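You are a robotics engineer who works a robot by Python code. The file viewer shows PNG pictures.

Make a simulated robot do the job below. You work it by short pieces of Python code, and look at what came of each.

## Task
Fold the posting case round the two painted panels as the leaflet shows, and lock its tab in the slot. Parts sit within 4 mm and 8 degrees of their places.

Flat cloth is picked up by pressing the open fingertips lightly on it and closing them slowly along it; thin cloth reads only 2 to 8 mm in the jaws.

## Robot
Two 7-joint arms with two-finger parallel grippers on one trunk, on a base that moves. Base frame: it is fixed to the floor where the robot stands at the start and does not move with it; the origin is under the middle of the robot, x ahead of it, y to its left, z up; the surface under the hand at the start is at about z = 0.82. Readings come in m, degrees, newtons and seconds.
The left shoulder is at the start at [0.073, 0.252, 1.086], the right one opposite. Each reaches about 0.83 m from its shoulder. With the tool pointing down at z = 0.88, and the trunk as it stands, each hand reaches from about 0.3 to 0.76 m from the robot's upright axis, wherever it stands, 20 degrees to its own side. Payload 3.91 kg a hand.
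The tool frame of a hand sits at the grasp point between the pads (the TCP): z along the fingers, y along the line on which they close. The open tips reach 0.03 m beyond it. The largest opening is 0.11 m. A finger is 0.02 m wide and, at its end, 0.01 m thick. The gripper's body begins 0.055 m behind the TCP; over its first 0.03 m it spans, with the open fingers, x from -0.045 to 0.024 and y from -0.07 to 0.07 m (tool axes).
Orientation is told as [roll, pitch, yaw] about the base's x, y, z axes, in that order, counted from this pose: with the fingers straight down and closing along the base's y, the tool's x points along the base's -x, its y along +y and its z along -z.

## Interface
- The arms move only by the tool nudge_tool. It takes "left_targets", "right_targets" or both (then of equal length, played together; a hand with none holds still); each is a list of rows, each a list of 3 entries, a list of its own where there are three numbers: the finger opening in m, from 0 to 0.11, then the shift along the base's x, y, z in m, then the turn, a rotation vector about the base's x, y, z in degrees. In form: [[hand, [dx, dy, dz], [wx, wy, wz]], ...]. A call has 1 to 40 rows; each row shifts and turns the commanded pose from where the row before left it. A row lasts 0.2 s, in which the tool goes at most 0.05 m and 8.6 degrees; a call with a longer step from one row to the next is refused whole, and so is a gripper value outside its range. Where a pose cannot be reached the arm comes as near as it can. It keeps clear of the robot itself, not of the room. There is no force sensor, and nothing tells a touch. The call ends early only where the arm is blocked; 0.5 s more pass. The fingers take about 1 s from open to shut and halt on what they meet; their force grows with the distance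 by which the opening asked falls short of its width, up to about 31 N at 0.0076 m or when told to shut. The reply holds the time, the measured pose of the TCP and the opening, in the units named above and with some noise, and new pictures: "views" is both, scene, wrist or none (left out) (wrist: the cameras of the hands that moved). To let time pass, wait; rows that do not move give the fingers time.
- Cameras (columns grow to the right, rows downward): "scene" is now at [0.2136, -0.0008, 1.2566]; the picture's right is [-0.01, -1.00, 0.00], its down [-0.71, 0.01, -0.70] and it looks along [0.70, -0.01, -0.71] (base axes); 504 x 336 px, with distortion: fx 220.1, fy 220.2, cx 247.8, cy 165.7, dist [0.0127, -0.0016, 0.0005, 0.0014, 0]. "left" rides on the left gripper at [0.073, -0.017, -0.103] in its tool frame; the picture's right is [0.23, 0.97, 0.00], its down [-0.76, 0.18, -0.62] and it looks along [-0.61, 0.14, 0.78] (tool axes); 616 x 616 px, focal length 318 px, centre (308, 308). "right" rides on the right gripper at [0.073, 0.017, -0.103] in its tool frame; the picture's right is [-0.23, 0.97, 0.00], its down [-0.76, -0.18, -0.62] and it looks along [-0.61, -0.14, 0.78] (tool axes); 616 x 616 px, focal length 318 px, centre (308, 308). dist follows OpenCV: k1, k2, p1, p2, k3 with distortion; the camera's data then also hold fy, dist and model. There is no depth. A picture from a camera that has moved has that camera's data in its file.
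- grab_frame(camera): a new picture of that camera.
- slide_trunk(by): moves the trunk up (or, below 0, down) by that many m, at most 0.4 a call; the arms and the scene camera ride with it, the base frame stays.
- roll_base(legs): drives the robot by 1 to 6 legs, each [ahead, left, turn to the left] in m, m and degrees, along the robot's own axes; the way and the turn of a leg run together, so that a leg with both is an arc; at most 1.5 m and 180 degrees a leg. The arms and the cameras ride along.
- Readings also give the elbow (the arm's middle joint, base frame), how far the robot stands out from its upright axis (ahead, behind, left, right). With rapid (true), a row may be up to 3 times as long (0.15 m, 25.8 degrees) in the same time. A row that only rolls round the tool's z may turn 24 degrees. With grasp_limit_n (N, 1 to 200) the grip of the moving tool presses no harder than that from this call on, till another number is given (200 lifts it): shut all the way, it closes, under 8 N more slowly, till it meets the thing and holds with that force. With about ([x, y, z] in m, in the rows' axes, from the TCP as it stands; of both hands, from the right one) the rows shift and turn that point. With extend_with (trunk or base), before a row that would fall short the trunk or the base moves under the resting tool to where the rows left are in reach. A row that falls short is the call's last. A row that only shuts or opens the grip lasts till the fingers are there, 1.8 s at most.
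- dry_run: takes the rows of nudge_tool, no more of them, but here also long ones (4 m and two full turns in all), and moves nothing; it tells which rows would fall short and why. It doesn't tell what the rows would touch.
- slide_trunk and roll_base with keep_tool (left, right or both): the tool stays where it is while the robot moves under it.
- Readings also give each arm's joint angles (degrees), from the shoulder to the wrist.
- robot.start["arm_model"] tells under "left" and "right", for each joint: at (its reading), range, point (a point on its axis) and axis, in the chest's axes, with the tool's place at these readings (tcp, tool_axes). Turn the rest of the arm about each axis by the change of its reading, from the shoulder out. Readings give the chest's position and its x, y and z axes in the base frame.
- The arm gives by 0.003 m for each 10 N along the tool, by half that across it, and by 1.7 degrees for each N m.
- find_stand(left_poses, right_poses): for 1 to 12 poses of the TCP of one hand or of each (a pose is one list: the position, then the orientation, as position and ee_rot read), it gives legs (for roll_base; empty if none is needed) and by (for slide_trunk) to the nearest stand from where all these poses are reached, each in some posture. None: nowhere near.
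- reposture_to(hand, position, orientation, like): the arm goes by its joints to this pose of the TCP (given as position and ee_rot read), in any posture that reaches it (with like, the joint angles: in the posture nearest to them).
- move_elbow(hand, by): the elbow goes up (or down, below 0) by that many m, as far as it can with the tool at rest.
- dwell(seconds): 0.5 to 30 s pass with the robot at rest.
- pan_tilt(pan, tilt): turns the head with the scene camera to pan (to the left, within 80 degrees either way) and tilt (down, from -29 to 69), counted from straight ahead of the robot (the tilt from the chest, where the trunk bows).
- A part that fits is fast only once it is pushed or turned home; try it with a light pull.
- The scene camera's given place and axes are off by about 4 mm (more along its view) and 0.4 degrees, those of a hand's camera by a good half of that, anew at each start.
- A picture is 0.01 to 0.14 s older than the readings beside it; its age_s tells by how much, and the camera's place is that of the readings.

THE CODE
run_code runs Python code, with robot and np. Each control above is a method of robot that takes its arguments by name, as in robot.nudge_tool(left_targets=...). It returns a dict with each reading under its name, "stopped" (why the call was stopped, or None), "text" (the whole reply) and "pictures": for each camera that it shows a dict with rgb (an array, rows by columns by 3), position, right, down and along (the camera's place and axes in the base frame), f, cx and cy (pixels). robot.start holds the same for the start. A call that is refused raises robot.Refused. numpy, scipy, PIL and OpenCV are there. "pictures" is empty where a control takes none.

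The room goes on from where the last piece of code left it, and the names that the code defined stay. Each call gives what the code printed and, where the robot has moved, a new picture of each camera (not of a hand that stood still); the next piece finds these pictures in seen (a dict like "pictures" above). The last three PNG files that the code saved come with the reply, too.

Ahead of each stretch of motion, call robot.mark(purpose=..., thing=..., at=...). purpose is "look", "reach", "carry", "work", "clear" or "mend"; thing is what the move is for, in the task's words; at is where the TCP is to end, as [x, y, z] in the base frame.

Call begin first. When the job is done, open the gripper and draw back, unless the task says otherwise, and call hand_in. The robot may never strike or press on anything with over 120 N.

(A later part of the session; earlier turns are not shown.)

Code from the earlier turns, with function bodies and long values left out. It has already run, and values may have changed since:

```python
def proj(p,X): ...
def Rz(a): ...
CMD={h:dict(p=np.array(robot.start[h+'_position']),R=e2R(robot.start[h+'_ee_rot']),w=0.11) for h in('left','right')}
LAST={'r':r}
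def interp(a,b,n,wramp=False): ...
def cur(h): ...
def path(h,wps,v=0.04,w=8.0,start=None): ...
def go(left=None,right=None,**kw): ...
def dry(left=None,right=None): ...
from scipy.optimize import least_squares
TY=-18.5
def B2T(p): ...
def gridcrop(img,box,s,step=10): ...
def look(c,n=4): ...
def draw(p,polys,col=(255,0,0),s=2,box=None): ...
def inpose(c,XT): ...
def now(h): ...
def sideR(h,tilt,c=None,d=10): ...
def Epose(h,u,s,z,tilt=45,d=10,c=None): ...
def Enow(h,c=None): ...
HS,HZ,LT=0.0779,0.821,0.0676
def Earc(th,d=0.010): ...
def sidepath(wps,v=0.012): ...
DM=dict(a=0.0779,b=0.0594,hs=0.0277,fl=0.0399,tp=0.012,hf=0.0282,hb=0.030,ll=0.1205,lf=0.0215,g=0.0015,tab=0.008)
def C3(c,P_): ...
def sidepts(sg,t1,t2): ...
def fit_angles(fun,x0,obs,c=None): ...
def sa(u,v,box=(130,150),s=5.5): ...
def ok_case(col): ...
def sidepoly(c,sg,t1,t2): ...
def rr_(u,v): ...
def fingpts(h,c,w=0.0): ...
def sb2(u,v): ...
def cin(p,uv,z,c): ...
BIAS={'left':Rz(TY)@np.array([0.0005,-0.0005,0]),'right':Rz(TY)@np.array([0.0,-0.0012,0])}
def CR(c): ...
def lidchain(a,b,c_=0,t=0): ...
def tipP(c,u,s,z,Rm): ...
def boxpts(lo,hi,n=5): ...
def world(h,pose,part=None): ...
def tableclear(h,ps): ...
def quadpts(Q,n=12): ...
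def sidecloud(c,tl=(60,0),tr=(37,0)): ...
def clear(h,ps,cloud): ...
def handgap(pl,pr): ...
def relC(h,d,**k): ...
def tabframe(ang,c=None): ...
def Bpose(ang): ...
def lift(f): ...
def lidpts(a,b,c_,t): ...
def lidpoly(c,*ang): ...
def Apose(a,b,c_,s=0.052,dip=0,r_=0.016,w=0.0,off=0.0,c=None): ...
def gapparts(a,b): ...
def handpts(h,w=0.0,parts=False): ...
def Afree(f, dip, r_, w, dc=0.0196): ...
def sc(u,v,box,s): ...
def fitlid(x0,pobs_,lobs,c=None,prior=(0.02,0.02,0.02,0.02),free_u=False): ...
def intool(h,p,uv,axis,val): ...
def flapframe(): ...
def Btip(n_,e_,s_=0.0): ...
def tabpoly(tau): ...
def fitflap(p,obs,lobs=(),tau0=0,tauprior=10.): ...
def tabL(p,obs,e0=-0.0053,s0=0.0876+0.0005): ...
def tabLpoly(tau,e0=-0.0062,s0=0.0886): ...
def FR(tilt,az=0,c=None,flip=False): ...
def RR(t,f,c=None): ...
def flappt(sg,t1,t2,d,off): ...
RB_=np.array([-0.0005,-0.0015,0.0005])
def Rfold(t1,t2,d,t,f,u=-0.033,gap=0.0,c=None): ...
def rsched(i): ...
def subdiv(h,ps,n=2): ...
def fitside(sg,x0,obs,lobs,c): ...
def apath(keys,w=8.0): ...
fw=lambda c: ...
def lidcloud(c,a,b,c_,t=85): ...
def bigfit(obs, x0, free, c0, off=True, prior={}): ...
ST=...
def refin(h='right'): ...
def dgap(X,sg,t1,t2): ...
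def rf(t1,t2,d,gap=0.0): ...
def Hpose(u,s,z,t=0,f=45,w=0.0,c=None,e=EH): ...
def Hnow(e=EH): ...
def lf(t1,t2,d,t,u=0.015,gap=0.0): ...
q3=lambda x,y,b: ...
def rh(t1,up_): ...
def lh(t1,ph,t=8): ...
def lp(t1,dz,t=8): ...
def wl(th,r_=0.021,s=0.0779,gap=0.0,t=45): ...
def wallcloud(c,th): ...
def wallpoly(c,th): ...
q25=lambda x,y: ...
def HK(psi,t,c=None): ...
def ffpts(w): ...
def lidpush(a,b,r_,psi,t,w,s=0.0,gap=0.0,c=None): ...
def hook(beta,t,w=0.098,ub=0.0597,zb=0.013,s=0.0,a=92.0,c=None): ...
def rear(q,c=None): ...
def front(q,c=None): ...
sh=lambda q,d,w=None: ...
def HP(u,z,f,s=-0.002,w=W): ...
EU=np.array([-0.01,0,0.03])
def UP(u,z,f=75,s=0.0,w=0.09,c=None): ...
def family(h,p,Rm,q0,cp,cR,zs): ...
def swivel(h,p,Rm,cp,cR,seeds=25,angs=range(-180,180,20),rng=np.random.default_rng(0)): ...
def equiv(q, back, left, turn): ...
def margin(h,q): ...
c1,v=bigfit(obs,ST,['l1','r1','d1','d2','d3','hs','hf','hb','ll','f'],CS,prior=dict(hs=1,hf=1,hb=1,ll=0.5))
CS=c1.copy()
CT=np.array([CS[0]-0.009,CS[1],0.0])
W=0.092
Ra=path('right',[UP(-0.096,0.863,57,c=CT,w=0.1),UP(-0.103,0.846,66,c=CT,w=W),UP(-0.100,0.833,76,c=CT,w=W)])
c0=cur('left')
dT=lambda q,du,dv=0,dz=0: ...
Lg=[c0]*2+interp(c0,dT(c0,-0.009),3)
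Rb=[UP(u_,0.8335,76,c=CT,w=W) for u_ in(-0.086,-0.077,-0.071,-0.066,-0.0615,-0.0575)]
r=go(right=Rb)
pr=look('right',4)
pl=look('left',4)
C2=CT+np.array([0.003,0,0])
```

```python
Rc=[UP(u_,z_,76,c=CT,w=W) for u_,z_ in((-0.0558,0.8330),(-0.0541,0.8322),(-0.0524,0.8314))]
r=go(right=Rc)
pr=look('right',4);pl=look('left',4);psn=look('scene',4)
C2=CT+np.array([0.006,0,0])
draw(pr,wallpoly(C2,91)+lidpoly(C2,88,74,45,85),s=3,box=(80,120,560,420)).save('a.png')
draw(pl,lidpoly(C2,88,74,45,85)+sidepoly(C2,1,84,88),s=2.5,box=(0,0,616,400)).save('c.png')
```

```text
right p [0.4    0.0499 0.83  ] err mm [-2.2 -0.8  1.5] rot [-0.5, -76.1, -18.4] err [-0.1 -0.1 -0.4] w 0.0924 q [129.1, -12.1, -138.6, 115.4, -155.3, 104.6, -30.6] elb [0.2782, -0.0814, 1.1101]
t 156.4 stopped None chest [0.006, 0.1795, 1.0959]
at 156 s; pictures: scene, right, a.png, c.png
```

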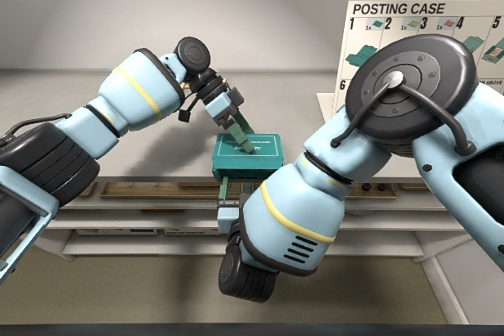

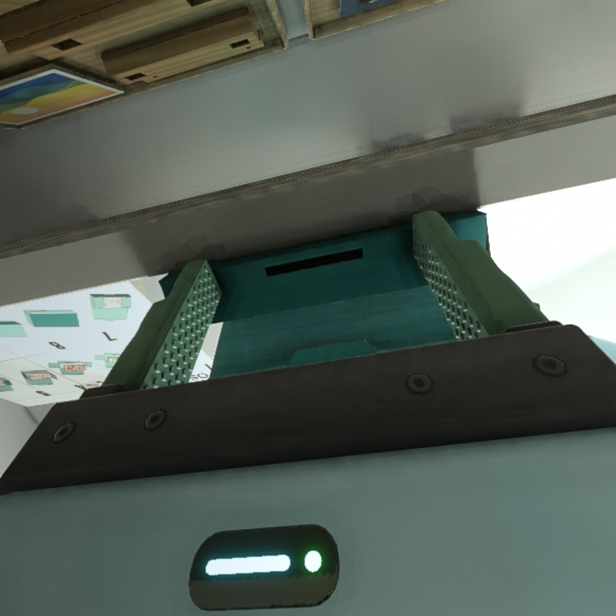

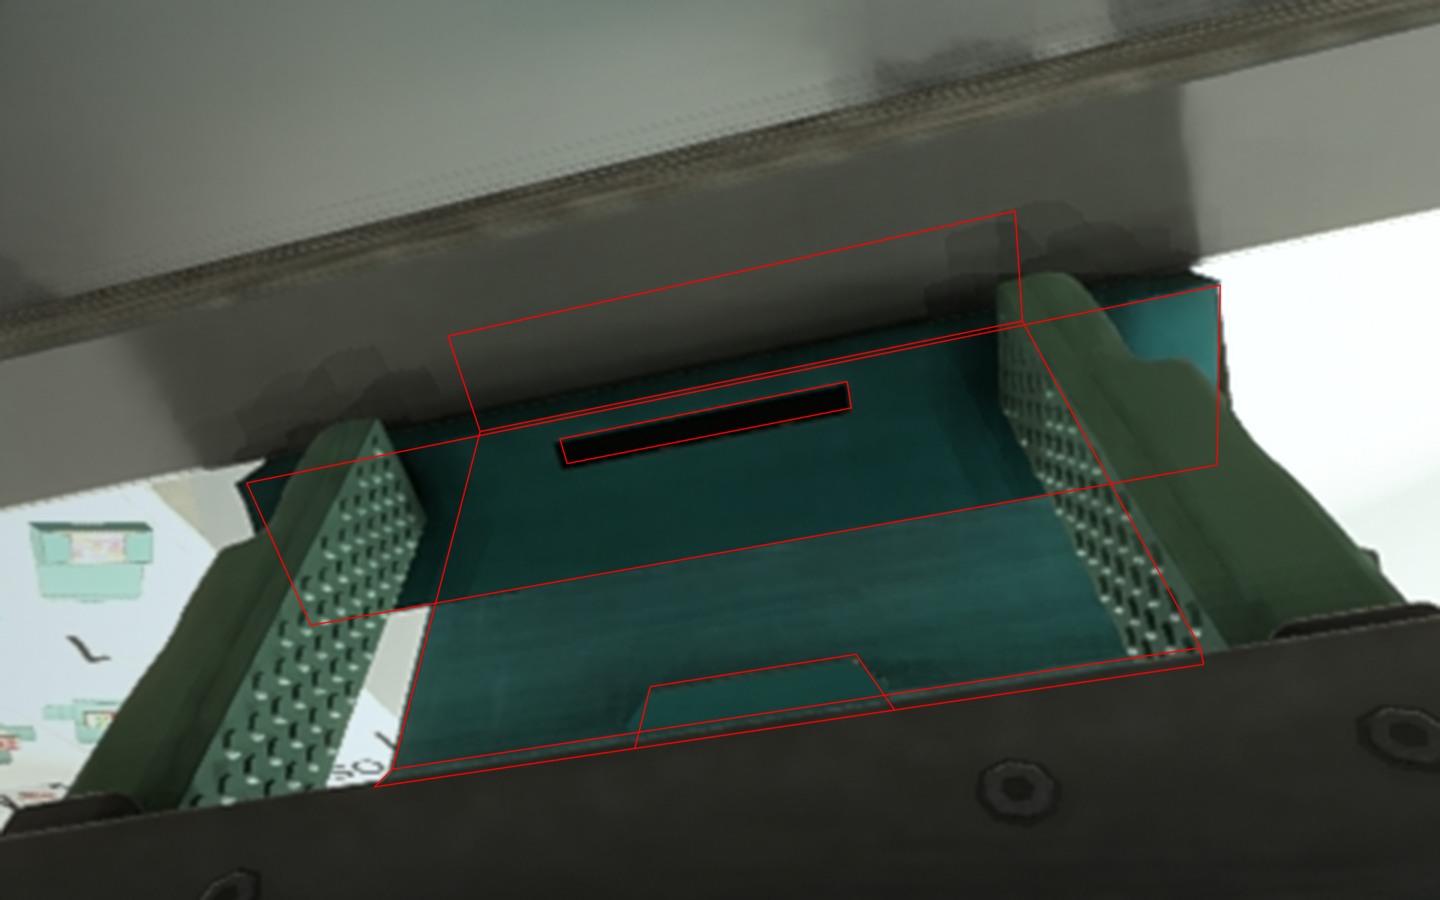

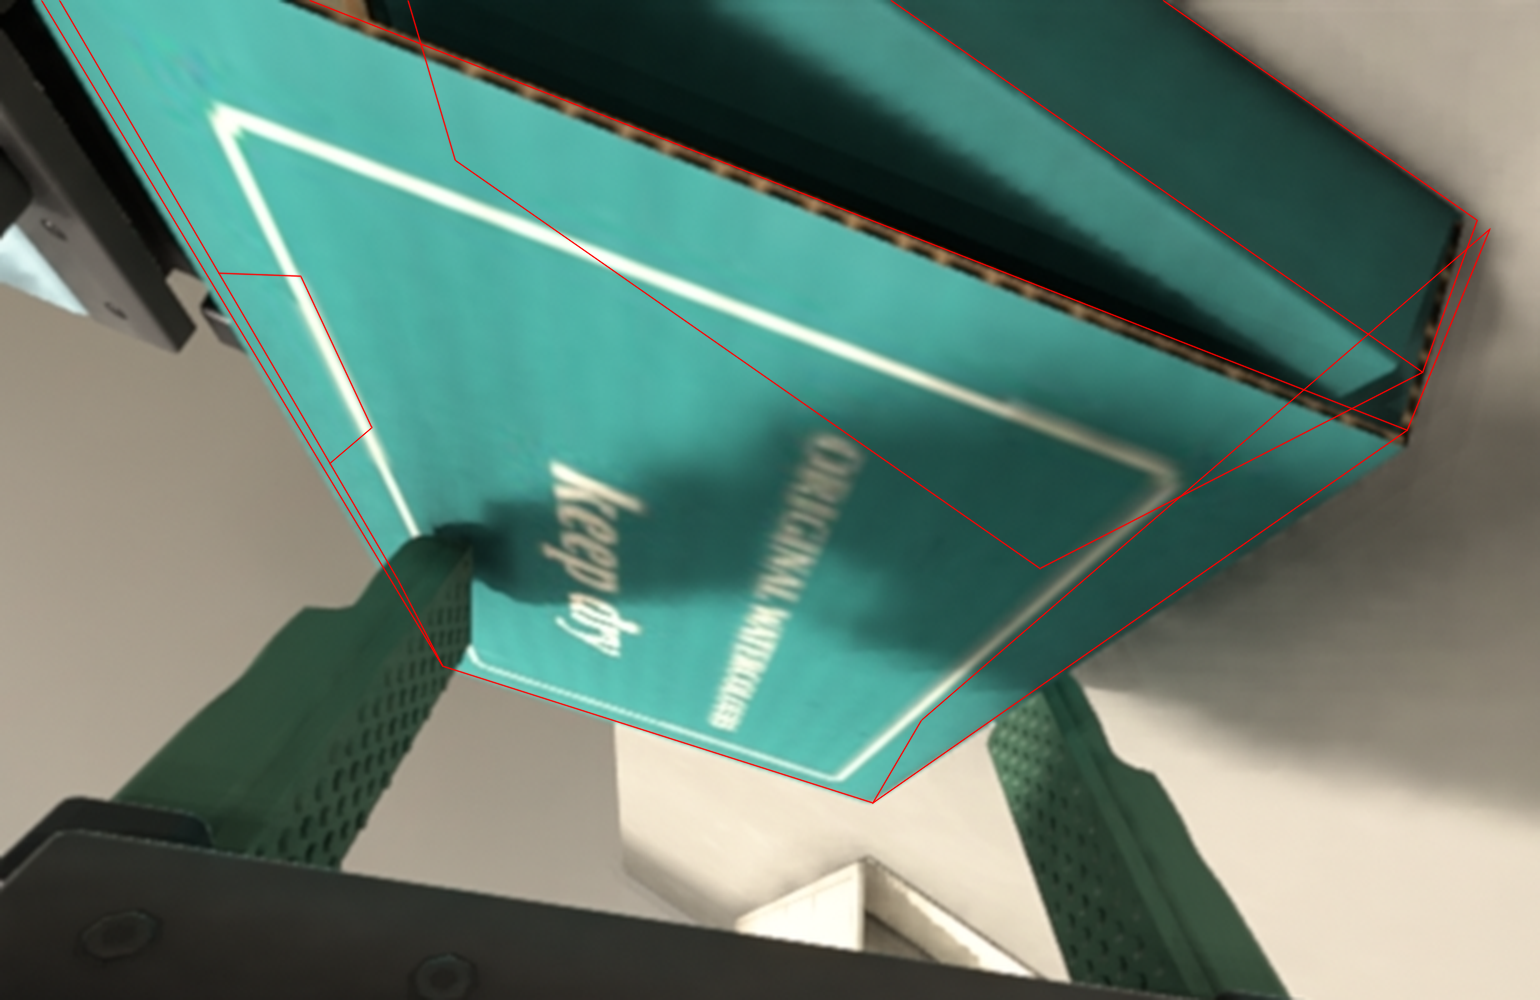

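```python
ST.update(l1=84,l2=88,r1=84,r2=88,f=92,d1=84,d2=78,d3=45,d4=85,hs=27,hf=28.4,hb=29,ll=119)
obsL=[(pl,k,i,q25(*uv)) for k,i,uv in[('D',0,(1460,215)),('D',1,(1405,442)),('L',4,(1398,367)),('D',6,(874,800)),('D',(1,2),(292,0)),('L',(5,0),(1160,0)),('D',(2,7),(36,0)),('D',(7,2),(385,569))]]
def solo(obs,p,free,c0,prior):
    # one camera, its height offset free
    return bigfit(obs,ST,free,c0,prior=prior)
cl,v=bigfit(obsL,ST,['l1','d1','d2','hs','hb','ll'],C2,prior=dict(hs=1,hb=1,ll=0.5))
tp,tR=now('left');wl_=LAST['r']['left_width']
print(wl_,'rear',(inpose(cl,B2T(tp+tR@np.array([0.01,wl_/2,0.03])))*1000).round(1),'front',(inpose(cl,B2T(tp+tR@np.array([0.01,-wl_/2,0.03])))*1000).round(1))
print('cmd rear',rear(cur('left'),cl),front(cur('left'),cl))
gridcrop(pr['rgb'],(150,195,500,385),4.5,10).save('a.png')
```

```text
case [0.4524 0.1737] -0.37 {'l1': np.float64(82.4), 'd1': np.float64(81.8), 'd2': np.float64(80.1), 'hs': np.float64(28.8), 'hb': np.float64(29.7), 'll': np.float64(119.7)}
off [-0.   0.  -0.7]
res [ 1.1  1.1  0.5 -0.6 -0.8 -1.  -1.   0.9  0.1  0.6  0.6  1.3]
0.0989 rear [ 61.8  -2.  836.2] front [-27.3  -1.  879.1]
cmd rear [ 59.7  -2.3 835.4] [-28.3  -1.1 878.5]
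at 156 s; pictures: a.png
```

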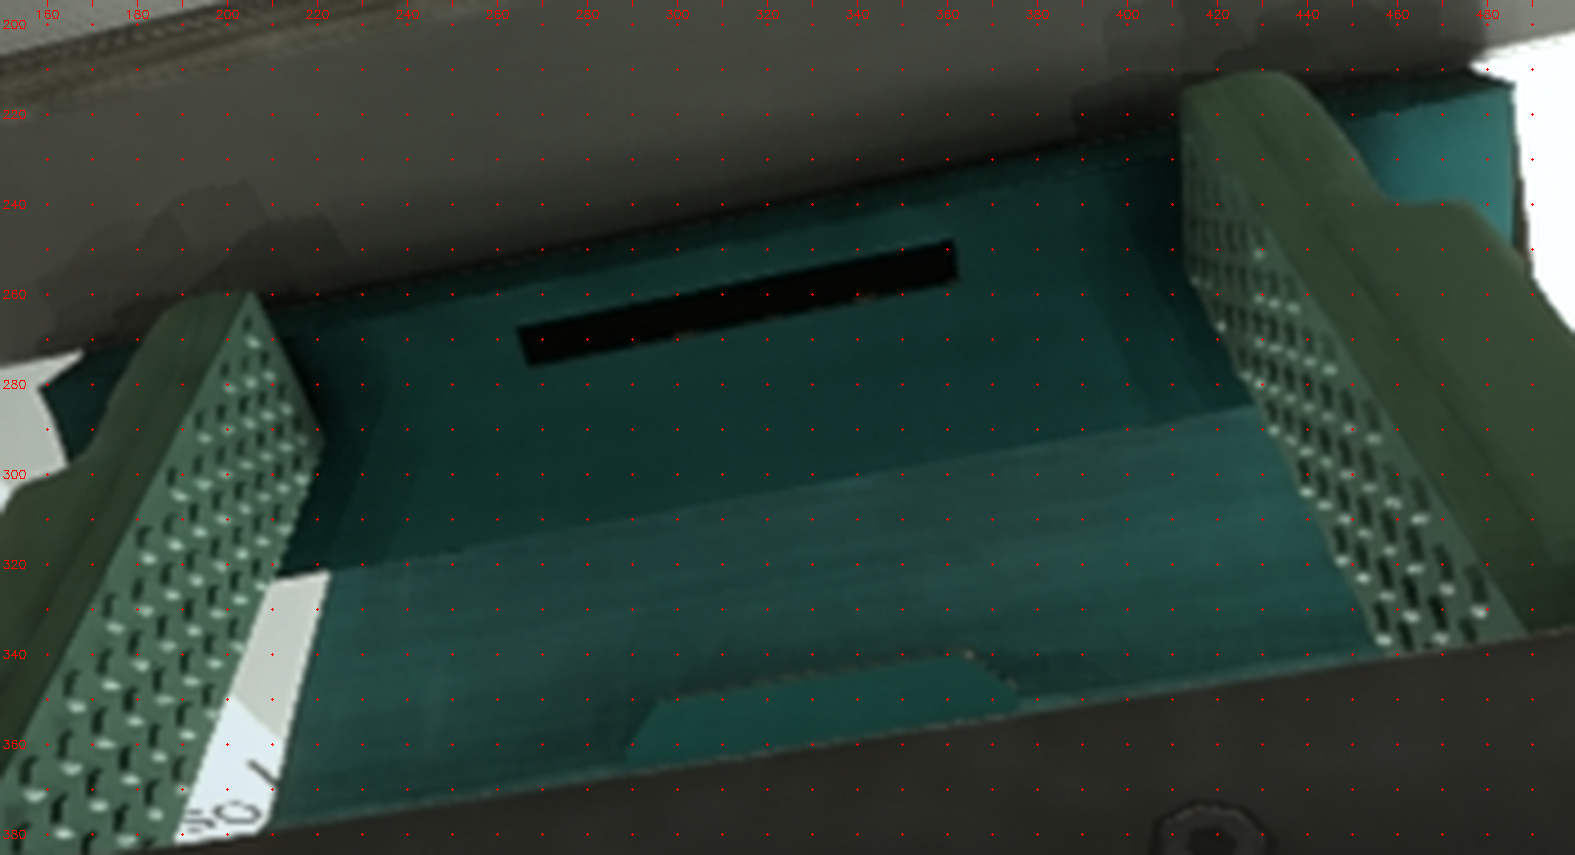

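```python
CS=cl.copy();yc=np.degrees(CS[2]);DM['hb']=0.029;DM['ll']=0.1195
hk=lambda b_,ub: hook(b_,37,ub=ub,zb=0.0144,s=-0.002,a=94)
Lh=[hk(17,0.0582),hk(15,0.0567),hk(11,0.0567),hk(7,0.0567)]
print([ (rear(q),front(q)) for q in Lh],handgap(Lh,[cur('right')]),tableclear('left',Lh))
robot.mark(purpose='work',thing='lid',at=hk(0,0.0567)[0].tolist())
r=go(left=Lh)
pr=look('right',4);pl=look('left',4);psn=look('scene',4)
draw(pr,wallpoly(C2,91)+lidpoly(C2,90,82.5,45,85),s=4.5,box=(150,195,500,385)).save('a.png')
draw(pl,lidpoly(CS,90,82.5,45,85)+sidepoly(CS,1,82,96),s=2.5,box=(0,0,616,400)).save('c.png')
```

```text
[(array([ 58.2,  -2. , 835.4]), array([-30.3,  -2. , 877.5])), (array([ 56.7,  -2. , 835.4]), array([-33. ,  -2. , 874.9])), (array([ 56.7,  -2. , 835.4]), array([-35.5,  -2. , 868.7])), (array([ 56.7,  -2. , 835.4]), array([-37.5,  -2. , 862.3]))] [68. 65. 59. 54.] [11. 11. 12. 12.]
left p [0.5052 0.0248 0.8795] err mm [1.9 1.1 1.8] rot [-19.1, -35.5, -97.4] err [-0.2 -0.5  0.1] w 0.0989 q [101.6, 16.8, -66.4, 67.6, 101.8, -81.3, -40.1] elb [0.4172, 0.3796, 0.9898]
t 157.7 stopped None chest [0.0061, 0.1794, 1.0959]
at 158 s; pictures: scene, left, a.png, c.png
```

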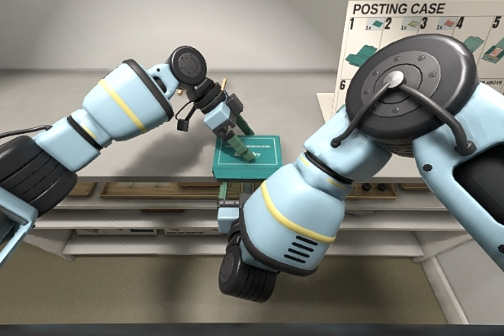

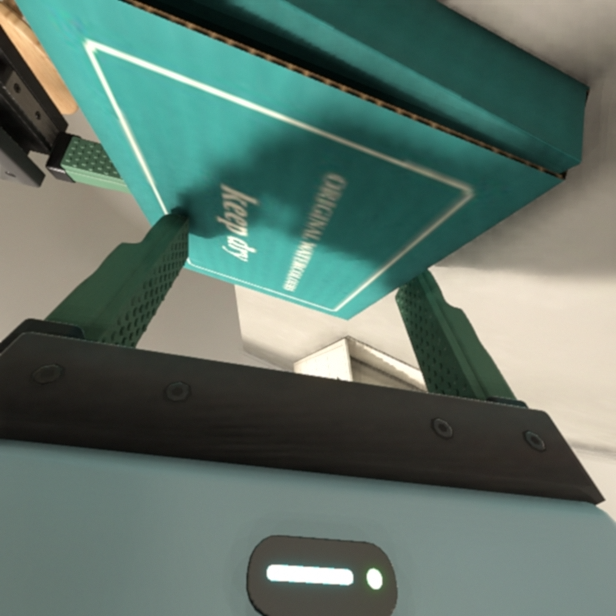

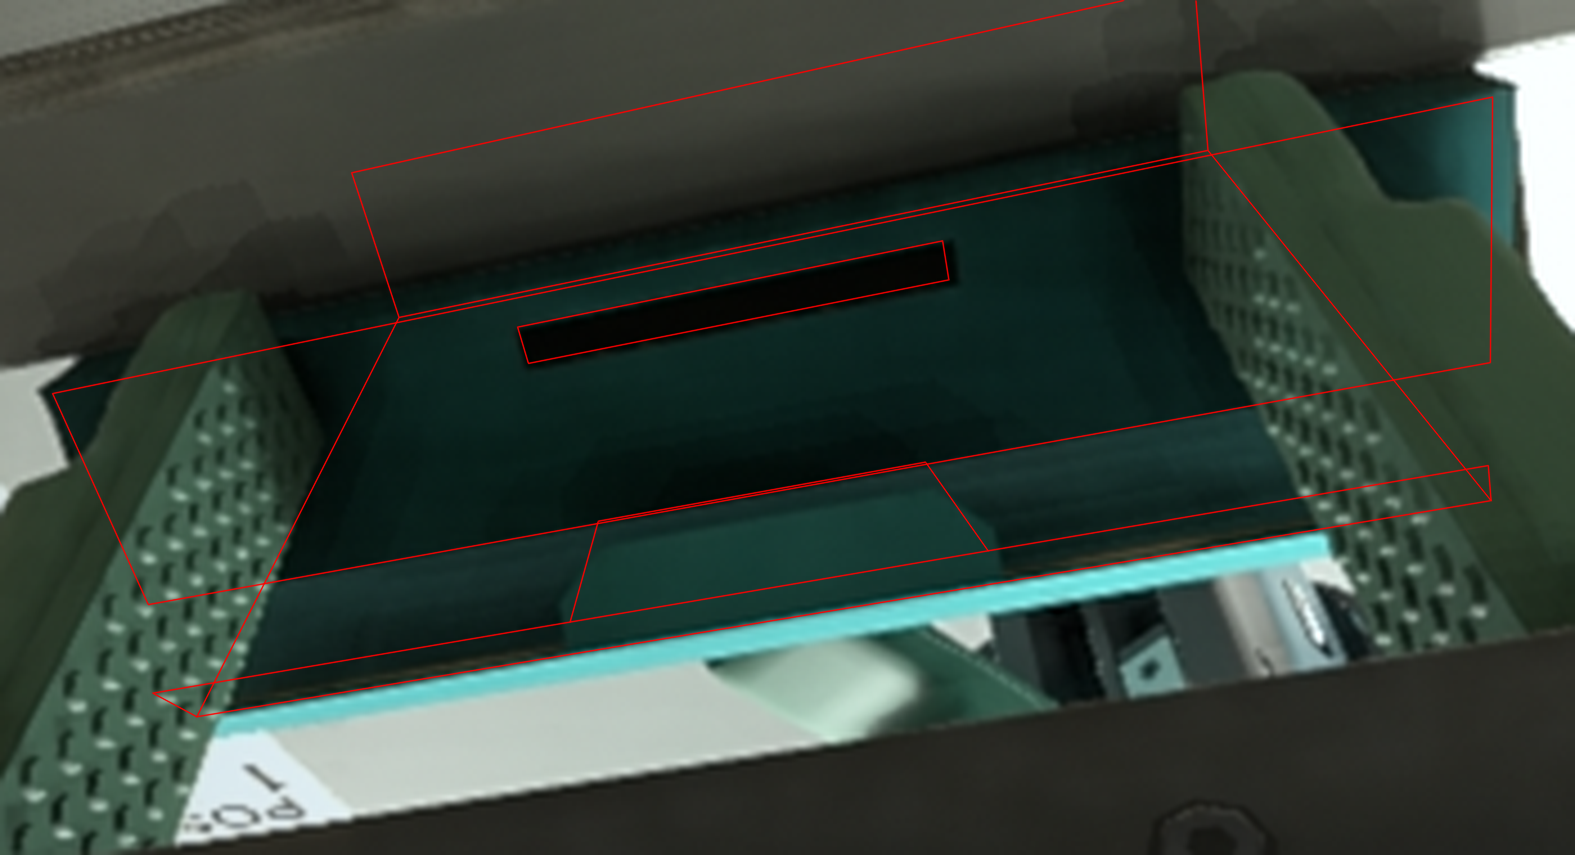

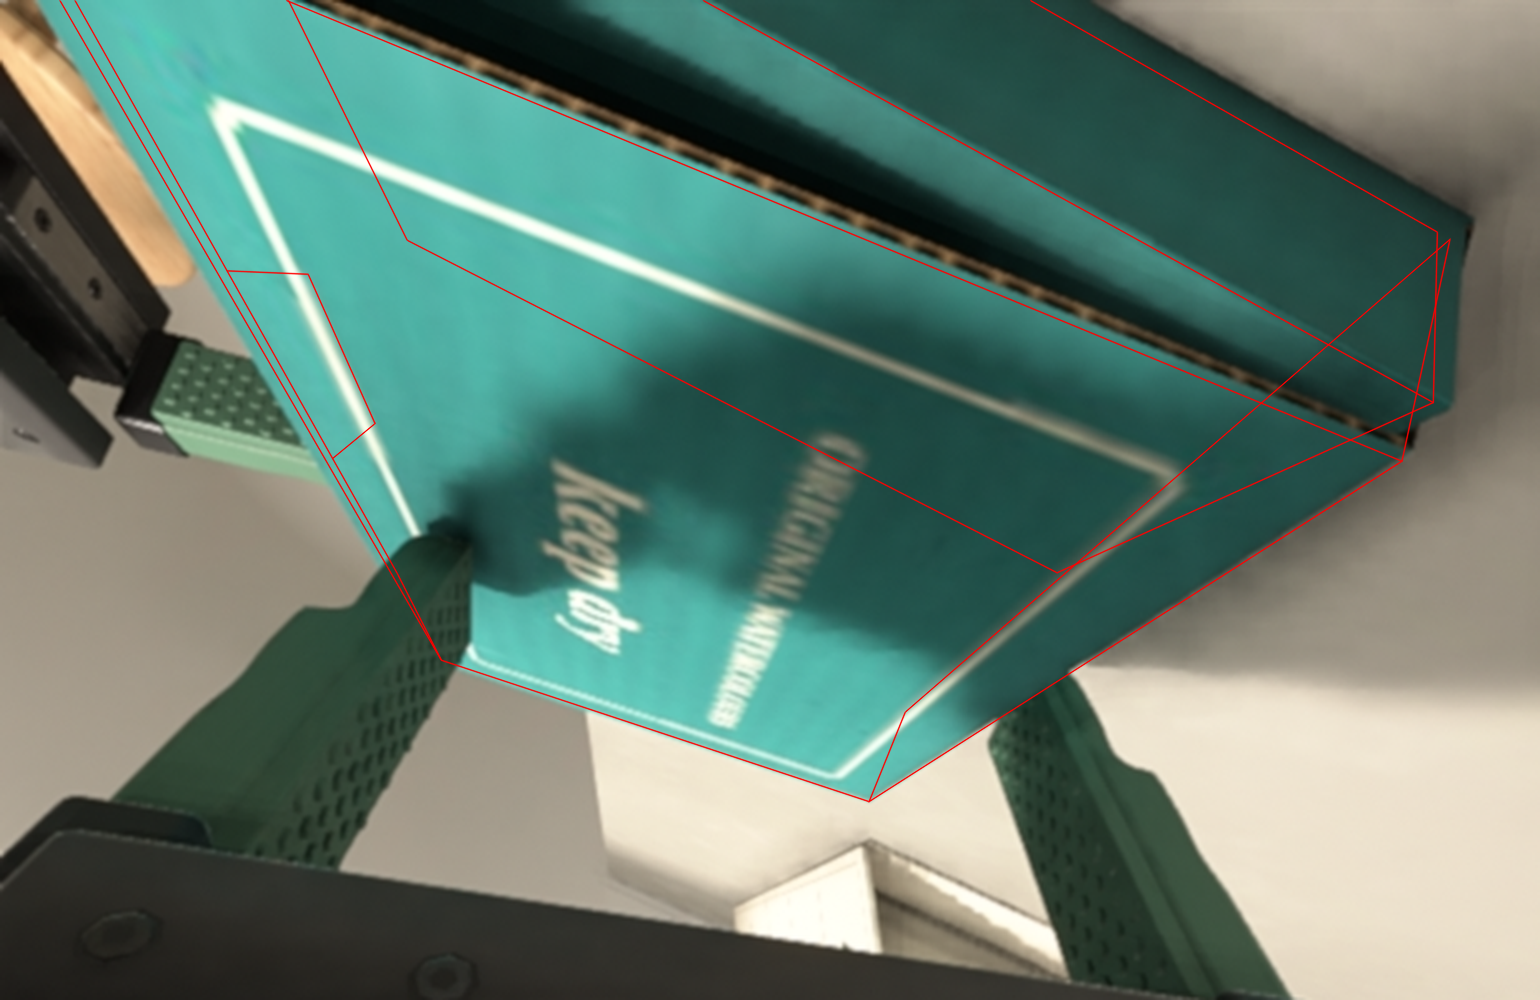

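```python
Li=[hk(b_,0.0570) for b_ in(4.5,2,-0.3)]
print([front(q) for q in Li],handgap(Li,[cur('right')]))
r=go(left=Li)
pr=look('right',4);pl=look('left',4);psn=look('scene',4)
draw(pr,wallpoly(C2,91)+lidpoly(C2,93,86,45,85),s=4.5,box=(150,195,500,385)).save('a.png')
draw(pl,lidpoly(CS,93,86,45,85)+sidepoly(CS,1,80,100),s=2.5,box=(0,0,616,400)).save('c.png')
gridcrop(psn['rgb'],(195,110,305,210),10,10).save('b.png')
```

```text
[array([-38.3,  -2. , 858.2]), array([-39.2,  -2. , 854.1]), array([-39.9,  -2. , 850.2])] [50. 46. 43.]
left p [0.5017 0.0255 0.8743] err mm [2.9 0.3 1.9] rot [-10.5, -36.4, -102.5] err [ 0.1 -0.3  0.1] w 0.0987 q [100.3, 19.8, -67.9, 75.0, 97.4, -75.4, -39.5] elb [0.4187, 0.3985, 0.9878]
t 158.6 stopped None chest [0.0041, 0.1786, 1.1002]
at 159 s; pictures: scene, left, a.png, c.png, b.png
```

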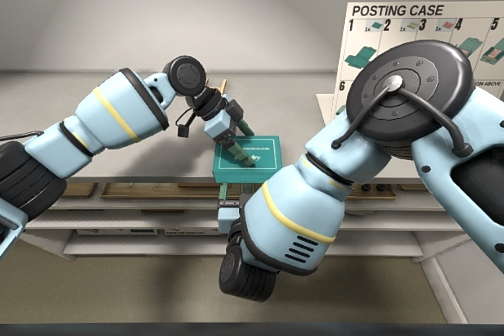

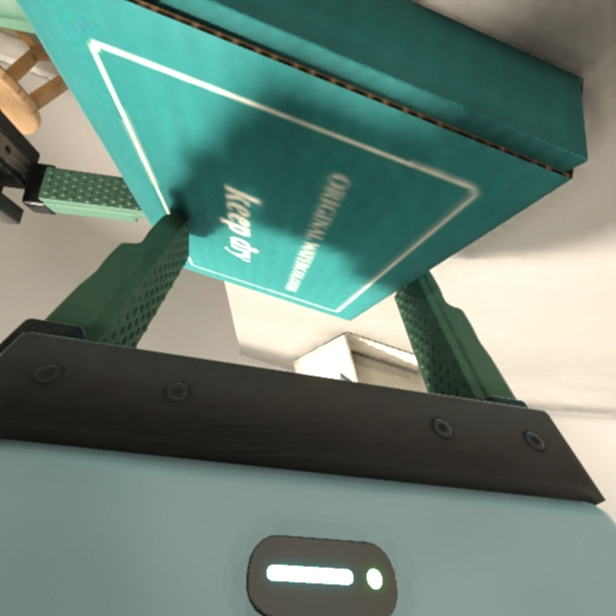

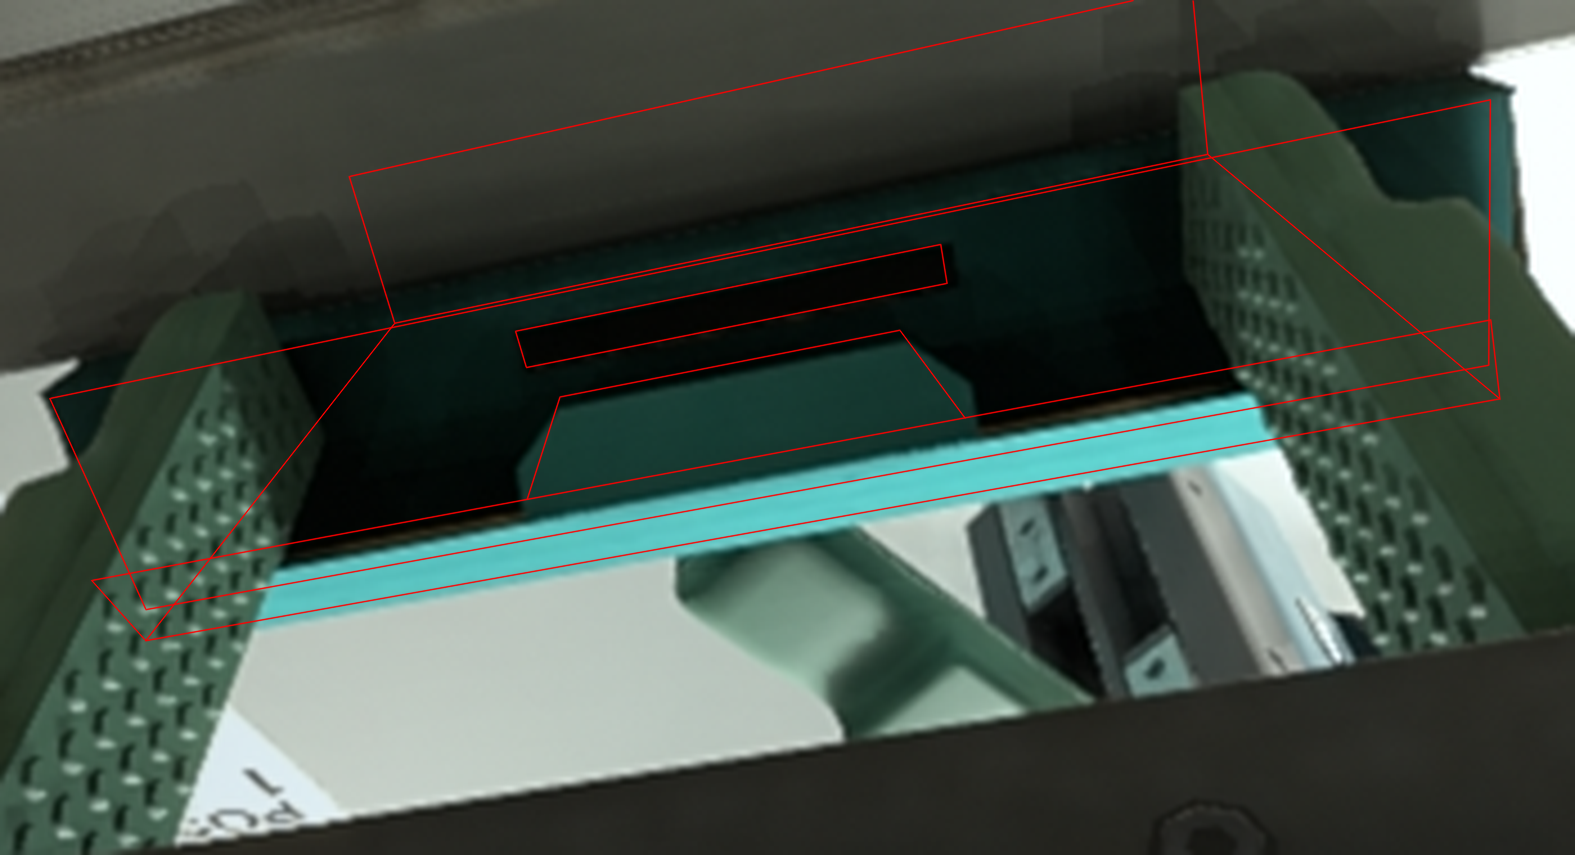

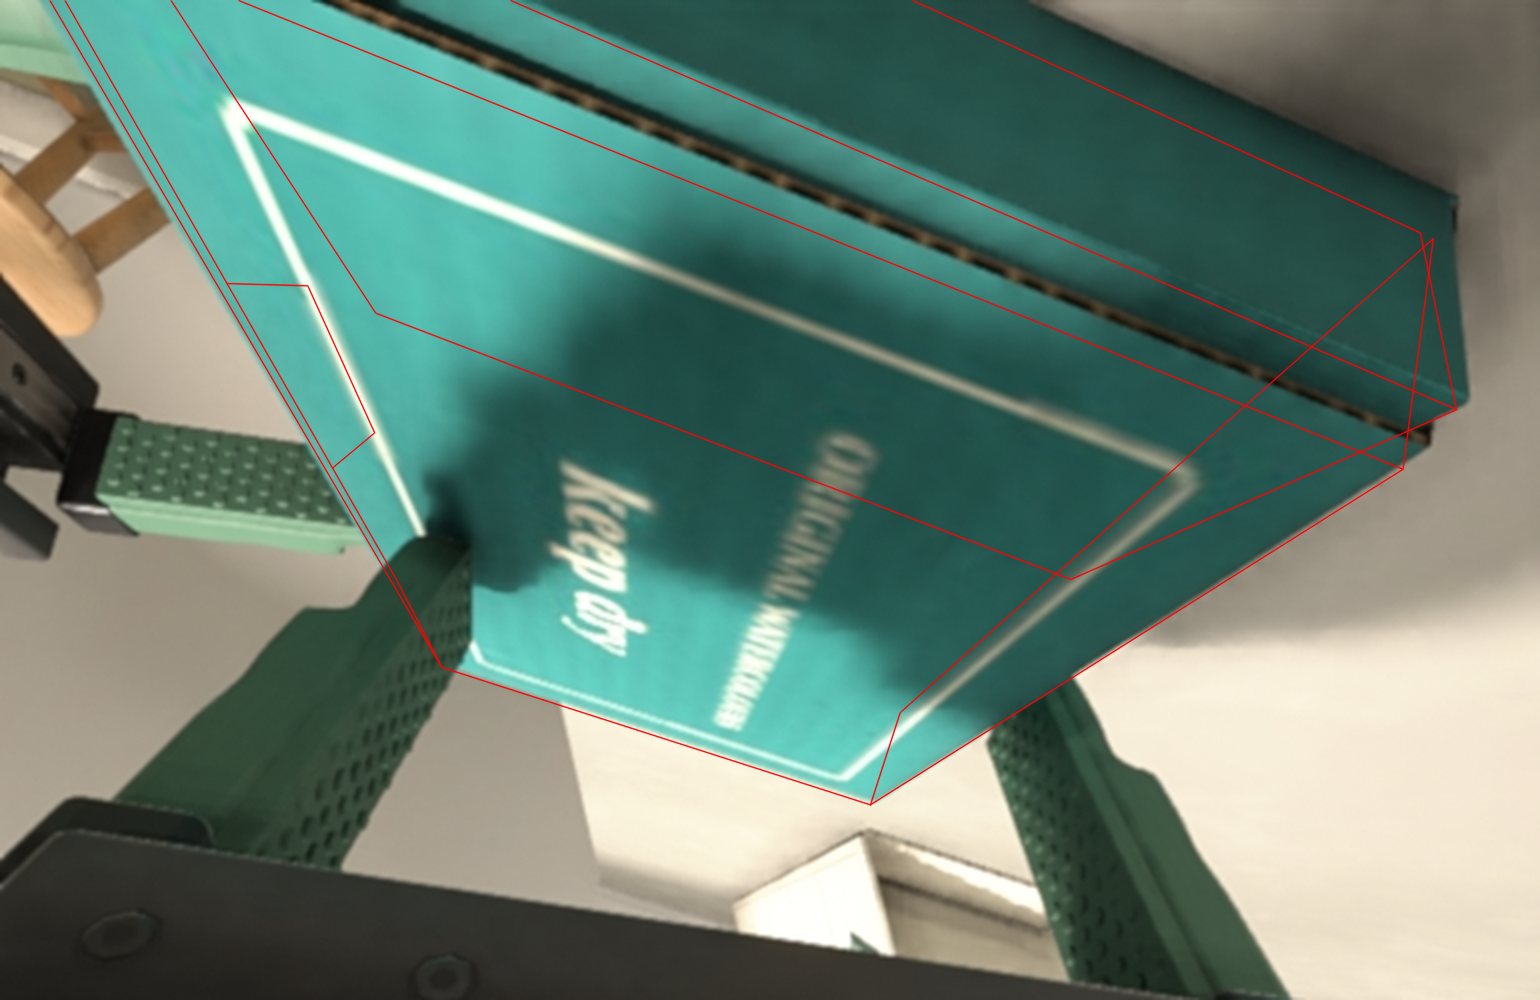

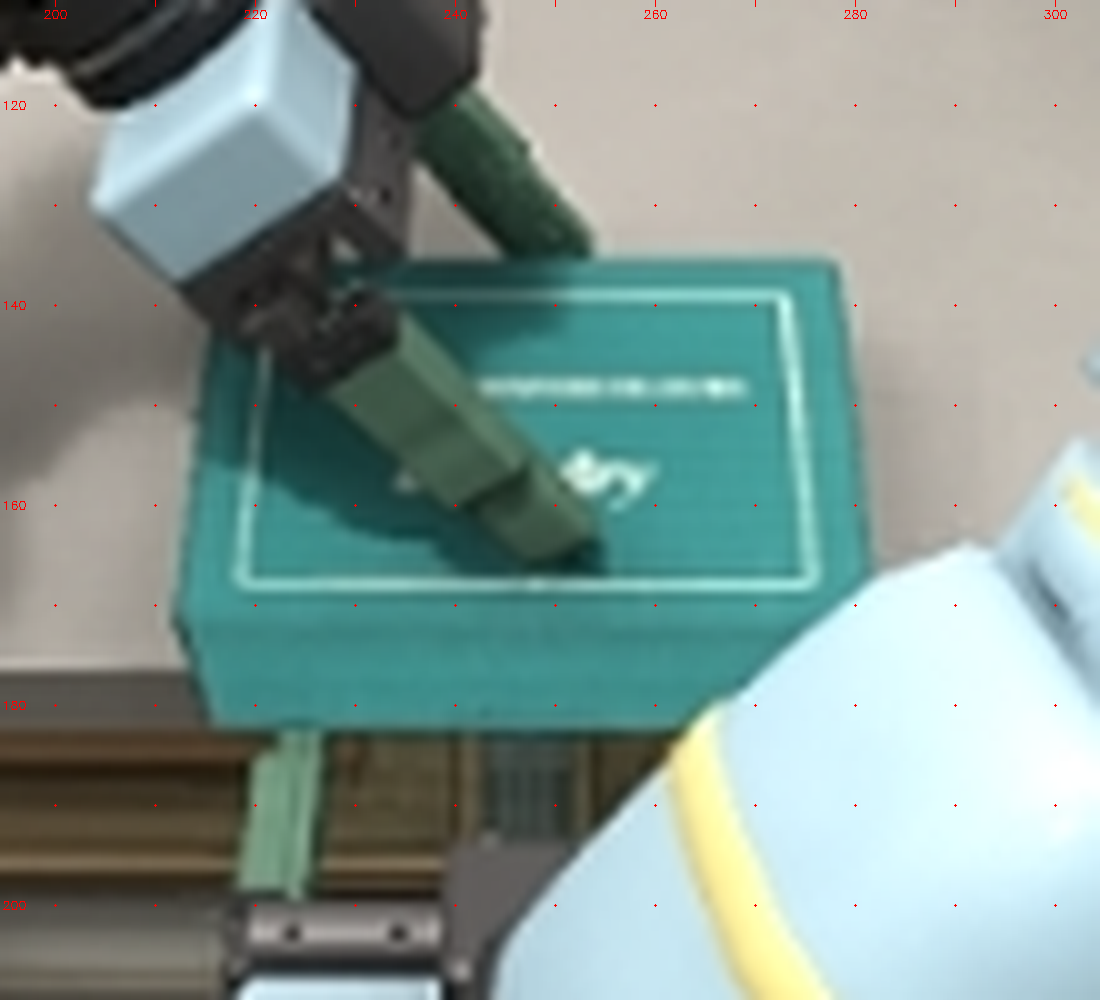

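```python
q45=lambda x,y:((x+.5)/4.5-.5+150,(y+.5)/4.5-.5+195)
def frontmodel(x):
    v=dict(zip(FN,x));th=np.radians(v['th']);g=np.radians(v['g']);t=np.radians(v['g']+v['tau'])
    c=np.array([C2[0]+v['du']/1000,C2[1]+v['ds']/1000,np.radians(v['yaw'])]);z0=HZ*1000+v['dz']
    Wp=lambda r_,s_,o=0.75:(-59.4-r_*np.cos(th)-o*np.sin(th),s_,z0+r_*np.sin(th)-o*np.cos(th))
    K=np.array([v['cu'],0,z0+v['cz']]);e=np.array([-np.cos(g),0,-np.sin(g)]);n_=np.array([-np.sin(g),0,np.cos(g)]);et=np.array([-np.cos(t),0,-np.sin(t)]);nt=np.array([-np.sin(t),0,np.cos(t)]);S=np.array([0,1.,0])
    R_=K+v['lf']*e;M={}
    for nm,sg in(('l',1),('r',-1)):
        M['base'+nm]=Wp(0,sg*77.9);M['s0'+nm]=Wp(v['s0'],sg*23.3);M['s1'+nm]=Wp(v['s1'],sg*23.3);M['top'+nm]=Wp(28.4,sg*77.9)
        M['tip'+nm]=R_+v['tl']*et+0.75*nt+sg*v['tw']*S;M['ch'+nm]=R_+(v['tl']-v['cl'])*et+0.75*nt+sg*22.1*S;M['root'+nm]=R_+0.75*nt+sg*22.1*S
        M['end'+nm]=R_+0.75*n_+sg*70*S;M['cr'+nm]=K+0.75*n_+sg*77.9*S
    return {k:C3(c,np.array(p_)/1000)[0] for k,p_ in M.items()},v,c
FP=dict(du=(0,2),ds=(0,3),dz=(0,2),yaw=(0,2),th=(91,2),s0=(3.2,0.5),s1=(7.5,0.5),cu=(-61.5,1.5),cz=(30.5,3),g=(43,6),tau=(85,5),lf=(22.5,0.5),tl=(10.1,0.4),tw=(17.5,1),cl=(5,1))
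FN=list(FP)
def fitfront(p,pts,lines,over={}):
    P_=dict(FP);P_.update(over);x0=np.array([P_[k][0] for k in FN],float);sg=np.array([P_[k][1] for k in FN],float)
    def f(x):
        M,v,c=frontmodel(x);o=[(proj(p,M[k])[0]-uv)/0.5 for k,uv in pts]
        for k,uv in lines:
            m=proj(p,[M[k+'l'],M[k+'r']]);t=m[1]-m[0];t/=np.linalg.norm(t);o.append([(np.array(uv)-m[0])@np.array([-t[1],t[0]])/0.5])
        return np.r_[np.concatenate(o),(x-x0)/sg]
    s=least_squares(f,x0);cov=np.linalg.inv(s.jac.T@s.jac);M,v,c=frontmodel(s.x)
    print(' '.join('%s %.1f(%.1f)'%(k,v[k],np.sqrt(cov[i,i])) for i,k in enumerate(FN)));print((s.fun[:-len(FN)]/2).round(1))
    return M,v,c
pts=[(k,q45(*uv)) for k,uv in[('tipr',(557,407)),('tipl',(905,337)),('chr',(515,470)),('chl',(975,387)),('rootr',(524,513)),('rootl',(979,428)),('s0r',(518,326)),('s1r',(527,367)),('s0l',(953,241)),('s1l',(957,285)),('baser',(43,393)),('basel',(1512,90))]]
lines=[(k,q45(*uv)) for k,uv in[('end',(280,570)),('end',(1245,394)),('cr',(260,630)),('cr',(1275,449))]]
M,v,cr=fitfront(pr,pts,lines)
tp,tR=now('right')
for y_ in(0.046,-0.046): print('finger upper edge',(inpose(cr,B2T(tp+tR@np.array([-0.01,y_,0.03])))*1000-[0,0,821+v['dz']]).round(1))
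gridcrop((np.clip(pr['rgb']/255.,0,1)**0.5*255).astype(np.uint8),(240,230,400,340),9,10).save('a.png')
```

```text
du -1.8(0.3) ds 1.1(0.2) dz -1.1(0.2) yaw 0.1(0.2) th 90.3(1.9) s0 3.4(0.2) s1 8.0(0.2) cu -63.9(0.7) cz 30.7(0.4) g 39.9(0.6) tau 82.9(4.0) lf 22.8(0.5) tl 10.0(0.2) tw 17.1(0.2) cl 5.7(0.2)
[ 0.3 -0.3  0.4  0.2  0.4  0.3 -0.8 -0.3 -0.3  0.4  0.2  0.6 -0.2  0.4  0.4  0.2 -0.5 -0.3  0.1 -0.6  0.   0.4  0.2  0.  -0.4 -0.5 -0.3  0.1]
finger upper edge [-58.3  45.   12. ]
finger upper edge [-58.9 -47.   11.8]
at 159 s; pictures: a.png
```

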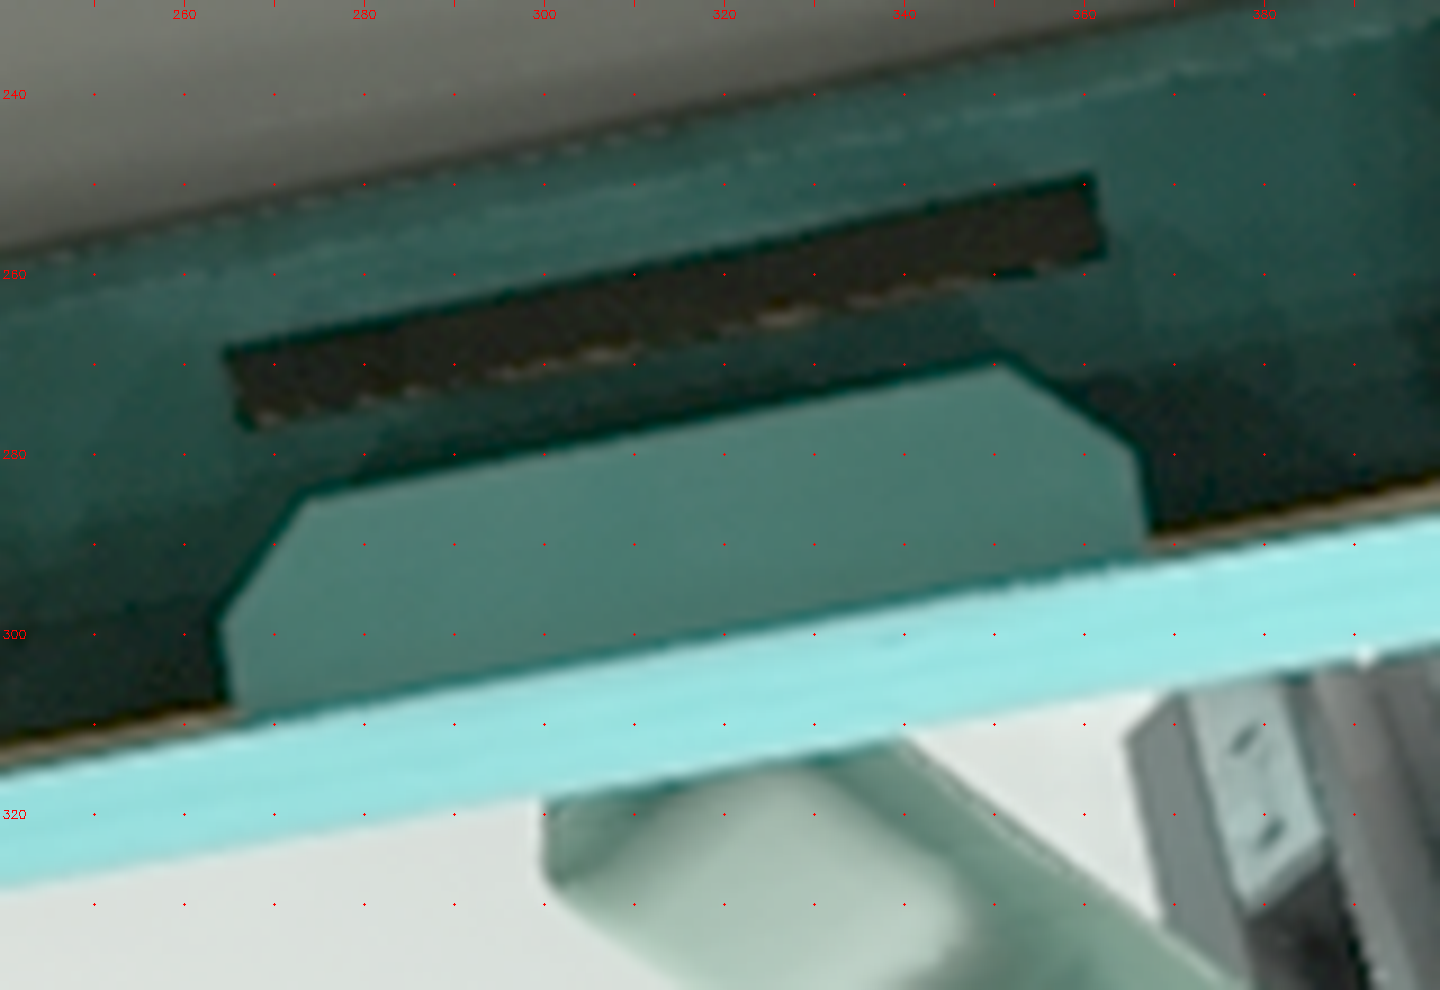

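```python
CRr=cr.copy();ZR=HZ+v['dz']/1000
def UR(u,z,f=76,w=W,s=0.0): return UP(u/1000,ZR+z/1000,f,s=s,w=w,c=np.array([CRr[0],C2[1],0.0]))
print((UR(-56.6,11.5)[0]-cur('right')[0])*1000)
Rd=[UR(-57.5,11.3),UR(-60,11),UR(-64,11),UR(-72,11),UR(-84,11.5),UR(-92,14),UR(-93,21,75)]
Lj=[hk(-0.9,0.0575)]
robot.mark(purpose='reach',thing="lid's flap",at=Rd[-1][0].tolist())
r=go(left=Lj,right=Rd)
pr=look('right',6);pl=look('left',4);psn=look('scene',4)
gam=lambda im,g=0.55:(np.clip(im/255.,0,1)**g*255).astype(np.uint8)
gridcrop(gam(pr['rgb']),(150,175,500,365),4.5,10).save('a.png')
draw(pl,lidpoly(CS,93,86,45,85)+sidepoly(CS,1,80,100),s=2.5,box=(0,0,616,400)).save('c.png')
gridcrop(psn['rgb'],(195,110,305,210),10,10).save('b.png')
```

```text
[ 0.0135 -0.0045 -0.0212]
left p [0.5008 0.0257 0.8743] err mm [1.9 0.5 2.3] rot [-9.9, -36.5, -102.8] err [ 0.  -0.1  0.1] w 0.0988 q [100.1, 20.1, -67.9, 75.8, 96.9, -74.8, -39.3] elb [0.4203, 0.3981, 0.9886]
right p [0.3654 0.0606 0.8386] err mm [-2.3 -1.7  0.1] rot [0.1, -75.0, -18.6] err [ 0. -0. -0.] w 0.0923 q [127.8, -12.5, -136.1, 120.7, -154.1, 110.2, -30.1] elb [0.2778, -0.0776, 1.1085]
t 160.5 stopped None chest [0.0042, 0.1787, 1.1]
at 160 s; pictures: scene, right, a.png, c.png, b.png
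```

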